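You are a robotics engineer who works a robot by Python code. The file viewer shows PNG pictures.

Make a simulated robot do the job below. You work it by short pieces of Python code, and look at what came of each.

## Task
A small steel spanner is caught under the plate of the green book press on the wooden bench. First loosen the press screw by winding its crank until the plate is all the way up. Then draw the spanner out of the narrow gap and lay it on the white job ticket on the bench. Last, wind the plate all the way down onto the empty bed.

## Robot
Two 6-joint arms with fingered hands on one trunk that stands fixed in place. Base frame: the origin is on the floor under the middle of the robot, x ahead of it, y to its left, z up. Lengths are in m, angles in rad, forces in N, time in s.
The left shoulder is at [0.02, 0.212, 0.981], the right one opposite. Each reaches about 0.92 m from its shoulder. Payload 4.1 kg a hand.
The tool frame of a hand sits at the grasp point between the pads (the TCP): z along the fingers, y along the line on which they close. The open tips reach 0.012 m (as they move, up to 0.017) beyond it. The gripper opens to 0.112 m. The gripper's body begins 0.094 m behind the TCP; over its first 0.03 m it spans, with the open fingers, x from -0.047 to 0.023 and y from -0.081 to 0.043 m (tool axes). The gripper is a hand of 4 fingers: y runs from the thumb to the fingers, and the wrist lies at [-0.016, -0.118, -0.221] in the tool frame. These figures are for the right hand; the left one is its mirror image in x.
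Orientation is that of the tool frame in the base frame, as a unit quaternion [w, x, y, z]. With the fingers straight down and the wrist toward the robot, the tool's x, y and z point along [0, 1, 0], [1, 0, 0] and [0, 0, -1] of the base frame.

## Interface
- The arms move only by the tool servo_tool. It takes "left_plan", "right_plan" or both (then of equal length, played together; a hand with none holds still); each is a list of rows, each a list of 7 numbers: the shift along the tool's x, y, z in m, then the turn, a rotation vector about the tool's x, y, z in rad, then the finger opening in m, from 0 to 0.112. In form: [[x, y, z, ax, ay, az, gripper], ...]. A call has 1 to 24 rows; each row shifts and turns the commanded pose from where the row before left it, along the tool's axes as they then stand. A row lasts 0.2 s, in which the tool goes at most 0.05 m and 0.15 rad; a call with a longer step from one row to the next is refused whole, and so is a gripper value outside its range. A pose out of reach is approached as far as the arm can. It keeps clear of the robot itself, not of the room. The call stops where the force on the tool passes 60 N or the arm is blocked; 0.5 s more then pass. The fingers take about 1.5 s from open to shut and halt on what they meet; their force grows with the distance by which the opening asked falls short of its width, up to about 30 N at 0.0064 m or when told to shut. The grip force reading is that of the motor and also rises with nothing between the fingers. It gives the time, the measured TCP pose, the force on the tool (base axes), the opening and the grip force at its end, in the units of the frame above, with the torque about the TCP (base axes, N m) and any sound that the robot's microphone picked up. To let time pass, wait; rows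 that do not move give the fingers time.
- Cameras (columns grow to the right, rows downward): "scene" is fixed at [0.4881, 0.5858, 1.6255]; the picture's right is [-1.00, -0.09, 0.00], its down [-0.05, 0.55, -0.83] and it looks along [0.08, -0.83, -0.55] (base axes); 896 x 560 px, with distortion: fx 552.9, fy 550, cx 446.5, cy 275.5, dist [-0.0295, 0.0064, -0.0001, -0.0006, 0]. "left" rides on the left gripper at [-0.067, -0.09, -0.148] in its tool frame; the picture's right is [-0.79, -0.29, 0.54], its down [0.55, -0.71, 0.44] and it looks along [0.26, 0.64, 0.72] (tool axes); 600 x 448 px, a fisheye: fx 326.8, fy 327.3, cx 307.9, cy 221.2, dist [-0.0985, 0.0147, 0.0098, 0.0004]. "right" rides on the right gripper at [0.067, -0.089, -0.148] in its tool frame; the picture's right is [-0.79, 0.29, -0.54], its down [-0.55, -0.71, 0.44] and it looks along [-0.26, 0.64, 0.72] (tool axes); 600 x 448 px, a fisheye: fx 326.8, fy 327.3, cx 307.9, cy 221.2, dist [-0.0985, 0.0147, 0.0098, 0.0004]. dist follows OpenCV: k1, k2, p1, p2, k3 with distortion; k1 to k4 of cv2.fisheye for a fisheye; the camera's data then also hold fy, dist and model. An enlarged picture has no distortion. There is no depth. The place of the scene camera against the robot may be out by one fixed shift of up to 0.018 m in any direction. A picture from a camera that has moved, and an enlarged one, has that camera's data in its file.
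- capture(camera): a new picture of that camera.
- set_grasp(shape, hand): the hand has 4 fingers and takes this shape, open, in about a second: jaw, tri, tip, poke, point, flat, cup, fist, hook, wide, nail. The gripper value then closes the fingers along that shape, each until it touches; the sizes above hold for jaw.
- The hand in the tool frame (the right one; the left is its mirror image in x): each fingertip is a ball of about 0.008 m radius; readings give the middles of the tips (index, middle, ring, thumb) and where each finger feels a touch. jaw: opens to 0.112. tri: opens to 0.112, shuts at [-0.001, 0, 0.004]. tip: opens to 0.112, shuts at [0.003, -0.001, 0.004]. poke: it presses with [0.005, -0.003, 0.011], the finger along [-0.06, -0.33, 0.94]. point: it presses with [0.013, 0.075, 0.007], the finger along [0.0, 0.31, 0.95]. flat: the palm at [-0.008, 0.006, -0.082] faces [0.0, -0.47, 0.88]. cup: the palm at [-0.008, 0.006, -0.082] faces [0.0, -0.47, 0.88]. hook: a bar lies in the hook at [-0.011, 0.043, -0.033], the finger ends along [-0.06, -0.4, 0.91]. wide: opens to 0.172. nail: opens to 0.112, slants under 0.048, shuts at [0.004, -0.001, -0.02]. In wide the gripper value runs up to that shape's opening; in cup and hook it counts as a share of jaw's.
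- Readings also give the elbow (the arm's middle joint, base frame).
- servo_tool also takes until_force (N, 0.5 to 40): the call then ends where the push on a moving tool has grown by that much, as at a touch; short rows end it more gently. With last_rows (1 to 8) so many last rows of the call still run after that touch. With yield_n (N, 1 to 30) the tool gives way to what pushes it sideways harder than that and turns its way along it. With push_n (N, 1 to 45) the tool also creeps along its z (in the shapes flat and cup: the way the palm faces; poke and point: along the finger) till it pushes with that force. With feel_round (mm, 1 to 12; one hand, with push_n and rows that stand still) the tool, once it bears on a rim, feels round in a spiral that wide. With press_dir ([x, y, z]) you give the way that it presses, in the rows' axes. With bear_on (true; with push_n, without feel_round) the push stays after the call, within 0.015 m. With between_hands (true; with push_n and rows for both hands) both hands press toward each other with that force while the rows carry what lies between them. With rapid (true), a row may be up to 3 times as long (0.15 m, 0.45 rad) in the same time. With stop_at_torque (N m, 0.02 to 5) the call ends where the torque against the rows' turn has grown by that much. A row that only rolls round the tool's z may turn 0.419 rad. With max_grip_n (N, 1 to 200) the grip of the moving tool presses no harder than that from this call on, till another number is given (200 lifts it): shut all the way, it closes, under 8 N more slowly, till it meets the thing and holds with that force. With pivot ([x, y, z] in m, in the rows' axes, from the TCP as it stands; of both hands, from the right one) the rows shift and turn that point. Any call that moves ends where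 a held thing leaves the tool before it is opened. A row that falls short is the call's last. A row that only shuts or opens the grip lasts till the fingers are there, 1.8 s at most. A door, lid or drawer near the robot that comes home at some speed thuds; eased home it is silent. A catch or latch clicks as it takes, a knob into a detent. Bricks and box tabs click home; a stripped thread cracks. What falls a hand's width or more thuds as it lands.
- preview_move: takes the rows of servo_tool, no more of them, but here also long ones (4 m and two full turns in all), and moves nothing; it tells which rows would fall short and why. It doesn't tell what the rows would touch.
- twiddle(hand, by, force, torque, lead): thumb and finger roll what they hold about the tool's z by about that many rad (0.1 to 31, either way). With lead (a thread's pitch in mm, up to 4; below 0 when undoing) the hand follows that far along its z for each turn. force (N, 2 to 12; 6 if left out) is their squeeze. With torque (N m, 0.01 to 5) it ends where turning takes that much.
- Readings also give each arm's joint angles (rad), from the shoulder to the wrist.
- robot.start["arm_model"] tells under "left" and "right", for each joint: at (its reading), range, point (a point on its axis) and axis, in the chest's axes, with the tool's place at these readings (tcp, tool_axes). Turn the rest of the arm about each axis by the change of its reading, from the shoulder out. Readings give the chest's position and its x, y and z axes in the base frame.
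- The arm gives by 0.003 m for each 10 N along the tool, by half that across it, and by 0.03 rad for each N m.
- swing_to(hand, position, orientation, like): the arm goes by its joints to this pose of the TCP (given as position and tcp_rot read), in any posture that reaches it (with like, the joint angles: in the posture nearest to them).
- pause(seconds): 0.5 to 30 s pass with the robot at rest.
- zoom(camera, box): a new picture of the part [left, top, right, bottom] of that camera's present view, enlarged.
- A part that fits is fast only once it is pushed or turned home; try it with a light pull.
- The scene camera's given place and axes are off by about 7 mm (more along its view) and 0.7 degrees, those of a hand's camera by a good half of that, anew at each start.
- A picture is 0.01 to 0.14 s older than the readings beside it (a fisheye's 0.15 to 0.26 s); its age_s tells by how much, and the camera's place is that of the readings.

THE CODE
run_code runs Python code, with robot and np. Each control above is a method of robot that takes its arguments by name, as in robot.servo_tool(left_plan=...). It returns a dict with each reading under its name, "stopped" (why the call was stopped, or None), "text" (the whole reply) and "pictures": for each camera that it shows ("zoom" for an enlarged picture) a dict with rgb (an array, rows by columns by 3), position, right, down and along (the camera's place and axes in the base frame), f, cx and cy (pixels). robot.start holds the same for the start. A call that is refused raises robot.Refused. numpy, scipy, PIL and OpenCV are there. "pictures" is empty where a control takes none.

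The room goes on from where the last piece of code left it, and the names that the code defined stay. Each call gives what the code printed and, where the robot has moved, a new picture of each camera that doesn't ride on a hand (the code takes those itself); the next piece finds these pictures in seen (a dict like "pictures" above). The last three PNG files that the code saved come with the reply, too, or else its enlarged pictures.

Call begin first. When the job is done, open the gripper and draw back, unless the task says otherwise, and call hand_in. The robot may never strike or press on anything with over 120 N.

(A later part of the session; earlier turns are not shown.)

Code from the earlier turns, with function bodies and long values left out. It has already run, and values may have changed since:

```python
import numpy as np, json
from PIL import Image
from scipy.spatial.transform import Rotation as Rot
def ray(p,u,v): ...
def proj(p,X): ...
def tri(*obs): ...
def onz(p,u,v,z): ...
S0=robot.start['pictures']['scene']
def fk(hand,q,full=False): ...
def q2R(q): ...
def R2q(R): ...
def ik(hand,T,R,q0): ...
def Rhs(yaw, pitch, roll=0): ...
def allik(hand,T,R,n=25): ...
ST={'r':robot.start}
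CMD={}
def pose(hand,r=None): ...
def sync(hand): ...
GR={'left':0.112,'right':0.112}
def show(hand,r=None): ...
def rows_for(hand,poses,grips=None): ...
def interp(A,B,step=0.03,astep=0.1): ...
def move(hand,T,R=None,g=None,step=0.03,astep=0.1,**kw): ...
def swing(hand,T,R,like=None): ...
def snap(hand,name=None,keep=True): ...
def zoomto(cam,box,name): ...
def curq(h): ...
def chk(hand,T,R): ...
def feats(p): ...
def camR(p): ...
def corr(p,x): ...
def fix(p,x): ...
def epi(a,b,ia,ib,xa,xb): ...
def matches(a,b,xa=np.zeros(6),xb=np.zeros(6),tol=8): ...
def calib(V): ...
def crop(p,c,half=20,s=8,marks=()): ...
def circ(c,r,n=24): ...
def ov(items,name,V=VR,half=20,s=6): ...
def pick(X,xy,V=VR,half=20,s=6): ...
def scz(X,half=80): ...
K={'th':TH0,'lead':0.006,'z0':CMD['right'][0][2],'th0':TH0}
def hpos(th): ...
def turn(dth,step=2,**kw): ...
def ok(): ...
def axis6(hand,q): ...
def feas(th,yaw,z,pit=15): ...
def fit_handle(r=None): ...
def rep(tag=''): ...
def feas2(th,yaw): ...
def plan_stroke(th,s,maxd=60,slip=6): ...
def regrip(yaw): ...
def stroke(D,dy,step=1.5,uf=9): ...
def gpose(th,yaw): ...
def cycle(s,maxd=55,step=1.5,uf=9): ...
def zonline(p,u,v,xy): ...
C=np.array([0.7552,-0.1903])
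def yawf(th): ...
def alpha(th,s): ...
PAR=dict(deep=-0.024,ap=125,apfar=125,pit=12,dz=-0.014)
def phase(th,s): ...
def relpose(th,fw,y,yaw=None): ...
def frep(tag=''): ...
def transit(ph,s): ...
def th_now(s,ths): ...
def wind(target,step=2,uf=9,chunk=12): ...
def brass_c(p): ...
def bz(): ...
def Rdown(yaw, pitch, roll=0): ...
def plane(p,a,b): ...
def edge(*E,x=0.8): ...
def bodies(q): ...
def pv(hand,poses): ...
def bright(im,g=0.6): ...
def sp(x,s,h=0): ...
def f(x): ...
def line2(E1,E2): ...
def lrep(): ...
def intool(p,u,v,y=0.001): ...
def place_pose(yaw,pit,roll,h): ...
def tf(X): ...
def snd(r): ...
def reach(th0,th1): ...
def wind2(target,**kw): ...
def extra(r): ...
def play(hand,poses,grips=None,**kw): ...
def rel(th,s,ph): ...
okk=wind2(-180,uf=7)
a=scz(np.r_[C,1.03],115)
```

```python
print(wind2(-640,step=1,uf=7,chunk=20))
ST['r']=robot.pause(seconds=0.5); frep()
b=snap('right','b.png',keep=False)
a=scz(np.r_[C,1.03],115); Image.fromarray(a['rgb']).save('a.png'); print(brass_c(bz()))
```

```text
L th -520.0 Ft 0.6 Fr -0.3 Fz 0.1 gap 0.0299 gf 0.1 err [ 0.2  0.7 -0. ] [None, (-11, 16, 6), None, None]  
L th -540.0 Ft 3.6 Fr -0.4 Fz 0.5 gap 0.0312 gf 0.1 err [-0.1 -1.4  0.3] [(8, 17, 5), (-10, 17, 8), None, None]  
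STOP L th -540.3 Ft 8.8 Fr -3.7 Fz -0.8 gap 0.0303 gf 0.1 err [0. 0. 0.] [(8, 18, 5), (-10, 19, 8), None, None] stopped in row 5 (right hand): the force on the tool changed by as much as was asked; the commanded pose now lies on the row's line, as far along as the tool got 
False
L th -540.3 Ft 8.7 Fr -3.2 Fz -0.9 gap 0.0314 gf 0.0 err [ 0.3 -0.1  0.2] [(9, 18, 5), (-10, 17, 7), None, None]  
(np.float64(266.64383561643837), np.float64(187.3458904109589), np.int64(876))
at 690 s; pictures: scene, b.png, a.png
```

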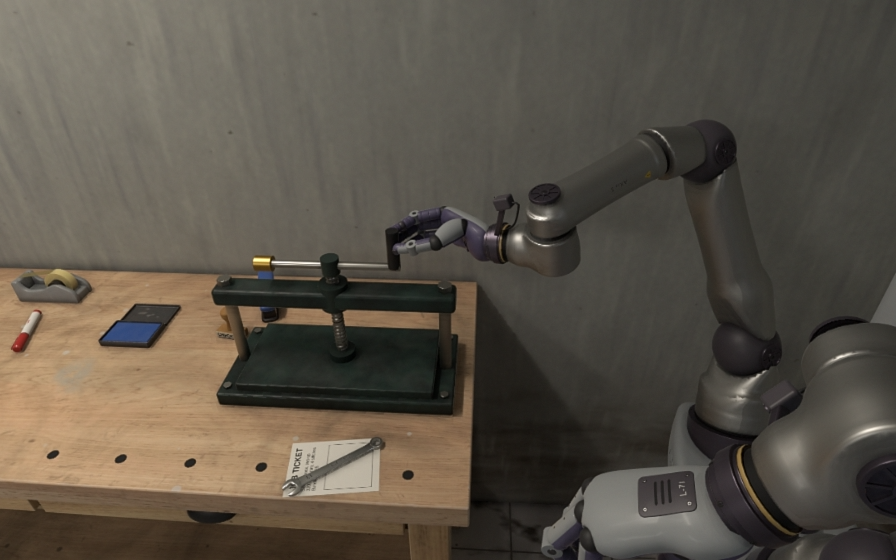

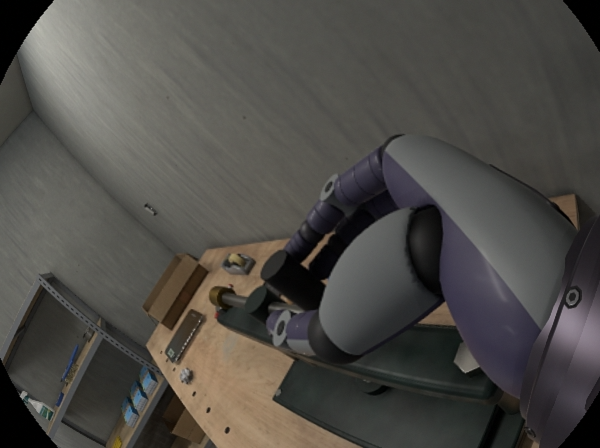

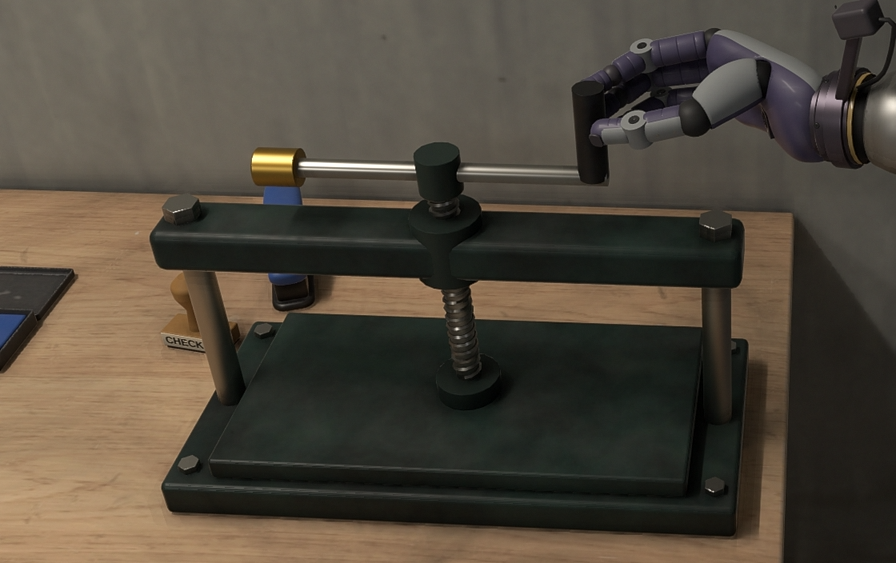

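```python
T,R=CMD['right']
r=robot.servo_tool(right_plan=rows_for('right',[(T+np.array([0,0.001*k,0]),R) for k in range(1,6)]),until_force=6); ST['r']=r
ST['r']=robot.pause(seconds=0.5); frep(); print(brass_c(bz()))
ST['r']=robot.servo_tool(right_plan=[[0,0,0,0,0,0,0.07]]); GR['right']=0.07; show('right'); sync('right')
T,R=CMD['right']; f=R[:,2]*[1,1,0]; f/=np.linalg.norm(f)
r=move('right',T-0.05*f+[0,0,0.02],step=0.008,until_force=5); show('right')
if not r['stopped']:
    r=move('right',[0.45,-0.26,1.30],Rhs(17,15),g=0.11); show('right')
print(brass_c(bz()))
# look at the seam from low on the left
print(chk('left',[0.60,0.20,1.02],Rdown(-25,5)))
a=scz(np.r_[C,0.98]+[0,0.08,0],120); Image.fromarray(a['rgb']).save('a.png')
a=scz([0.75,-0.1,0.915],75); Image.fromarray(bright(a['rgb'])).save('c.png')
```

```text
L th -540.3 Ft 7.3 Fr -3.1 Fz -0.3 gap 0.0312 gf 0.1 err [ 0.2 -1.3 -0.2] [(8, 16, 5), (-10, 16, 6), None, None]  
(np.float64(266.7488584474886), np.float64(187.21004566210047), np.int64(876))
right t 693.5 pos [0.6342, -0.1881, 1.1831] F [-0.3, 0.5, 0.7] M [-0.03, 0.0, 0.0] gap 0.0688 gf 0.1 stop None
right t 696.0 pos [0.5857, -0.2007, 1.2035] F [0.0, -0.2, 0.3] M [0.01, 0.05, -0.01] gap 0.0689 gf 0.1 stop None
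right t 697.7 pos [0.4508, -0.2569, 1.2994] F [0.0, -0.2, -0.6] M [0.0, -0.02, 0.01] gap 0.1053 gf 0.0 stop None
(np.float64(266.78514285714283), np.float64(187.15657142857143), np.int64(875))
(np.float64(7.669864363427592e-09), array([-0.194 ,  0.4132,  0.    ,  1.5903, -0.2221,  0.5043, -0.2021]))
at 698 s; pictures: scene, a.png, c.png
```

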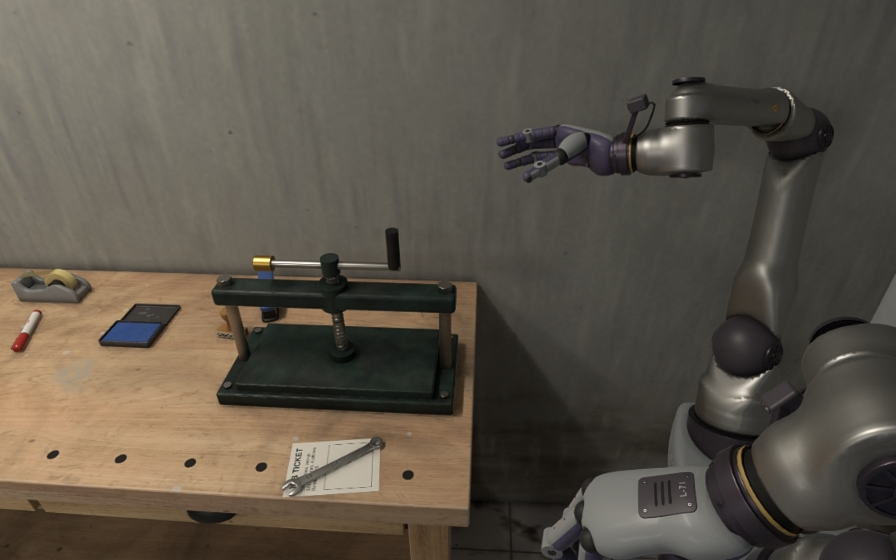

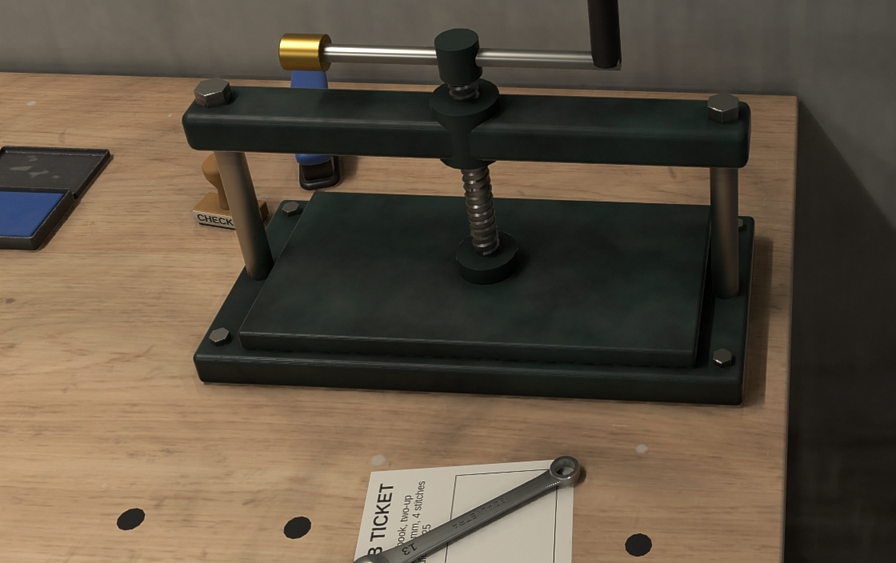

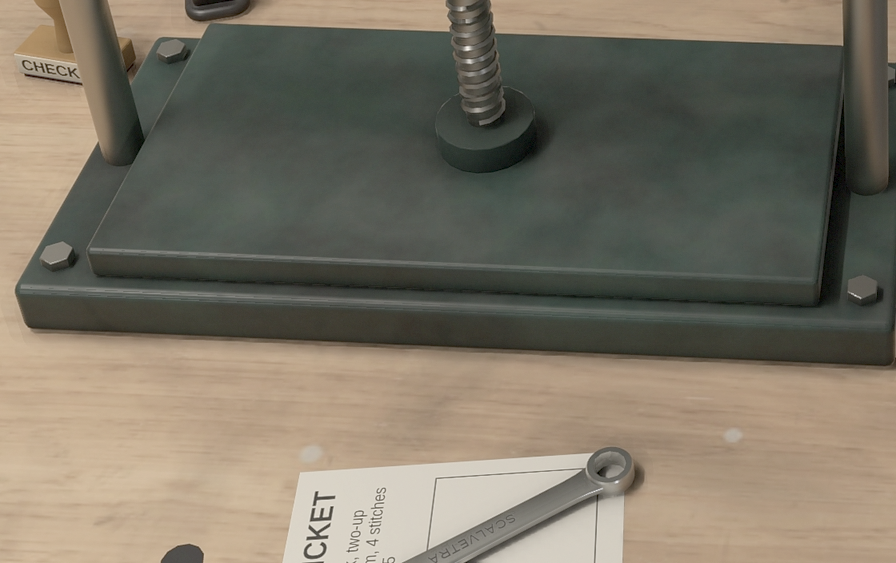

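```python
sync('left'); play('left',[CMD['left']],0.112)
ST['r']=robot.pause(seconds=4); show('left'); show('right'); print(brass_c(bz()))
E=robot.capture(camera='scene')['pictures']['scene']['rgb']
Image.fromarray(np.vstack([S0['rgb'][200:540,:500],E[200:540,:500]])).resize((1000,1360),Image.BICUBIC).save('m.png')
```

```text
left t 706.8 pos [0.3618, 0.318, 1.153] F [0.1, -0.3, 0.8] M [0.0, 0.01, 0.02] gap 0.1075 gf 0.1 stop None
right t 706.8 pos [0.451, -0.2571, 1.2995] F [-0.4, 0.0, -0.5] M [-0.03, 0.02, -0.02] gap 0.1053 gf 0.1 stop None
(np.float64(266.6492027334852), np.float64(187.34054669703872), np.int64(878))
at 707 s; pictures: scene, m.png
```

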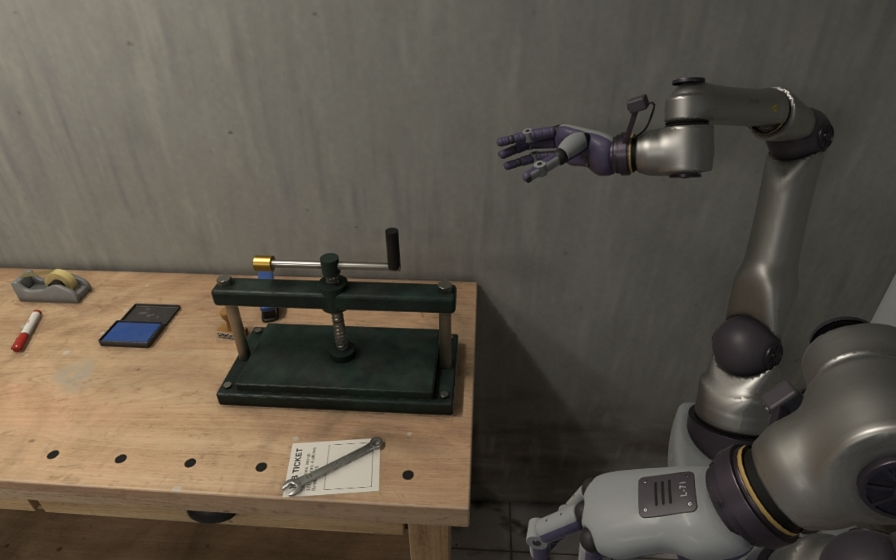

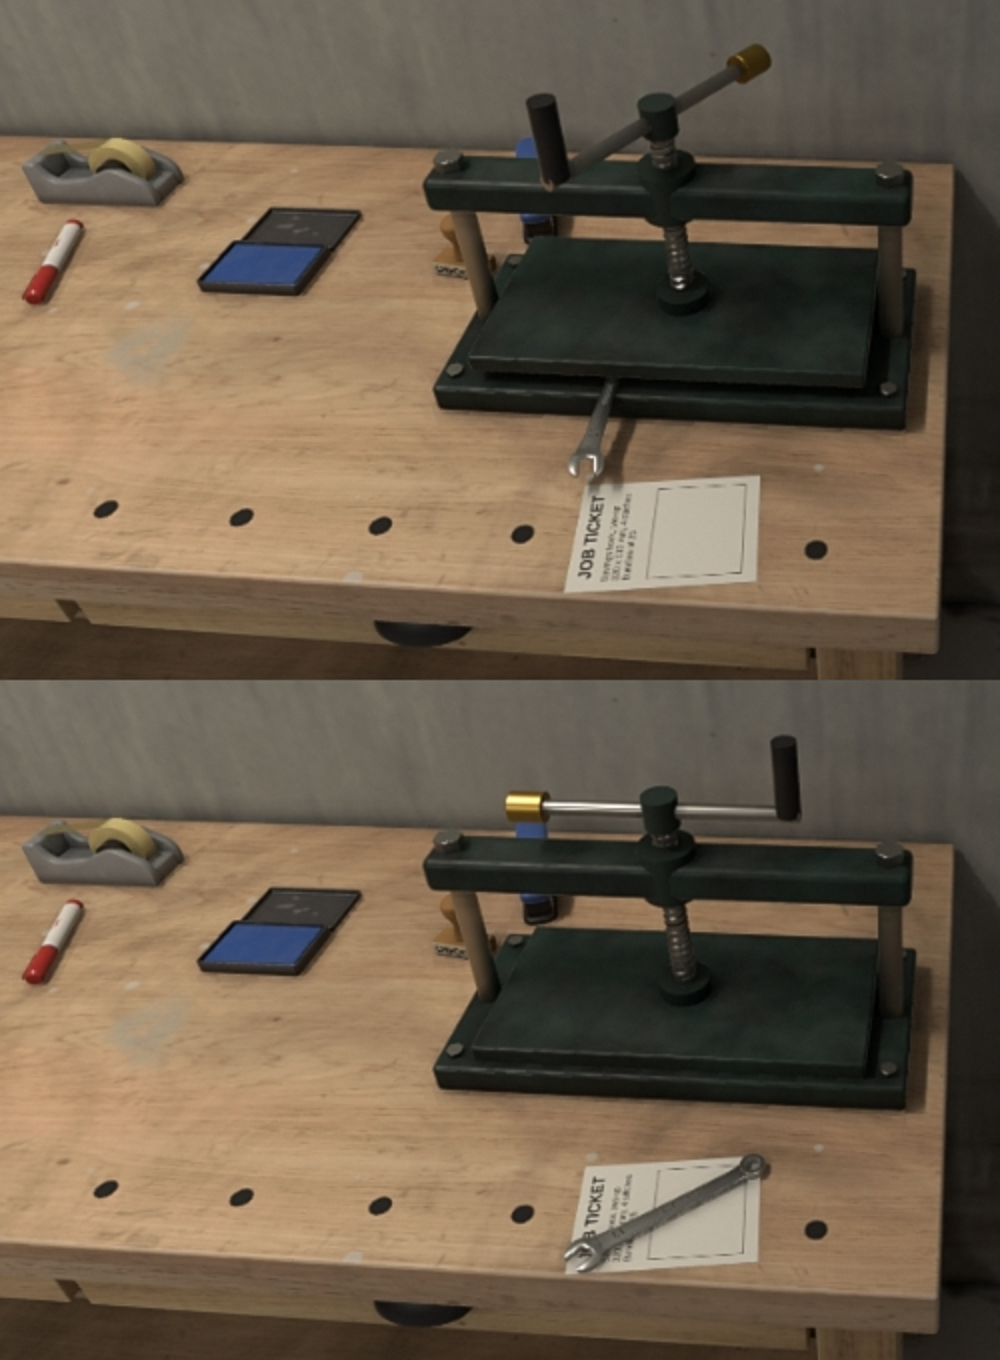

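Request:
hand_in()

```text
Handed in.
```

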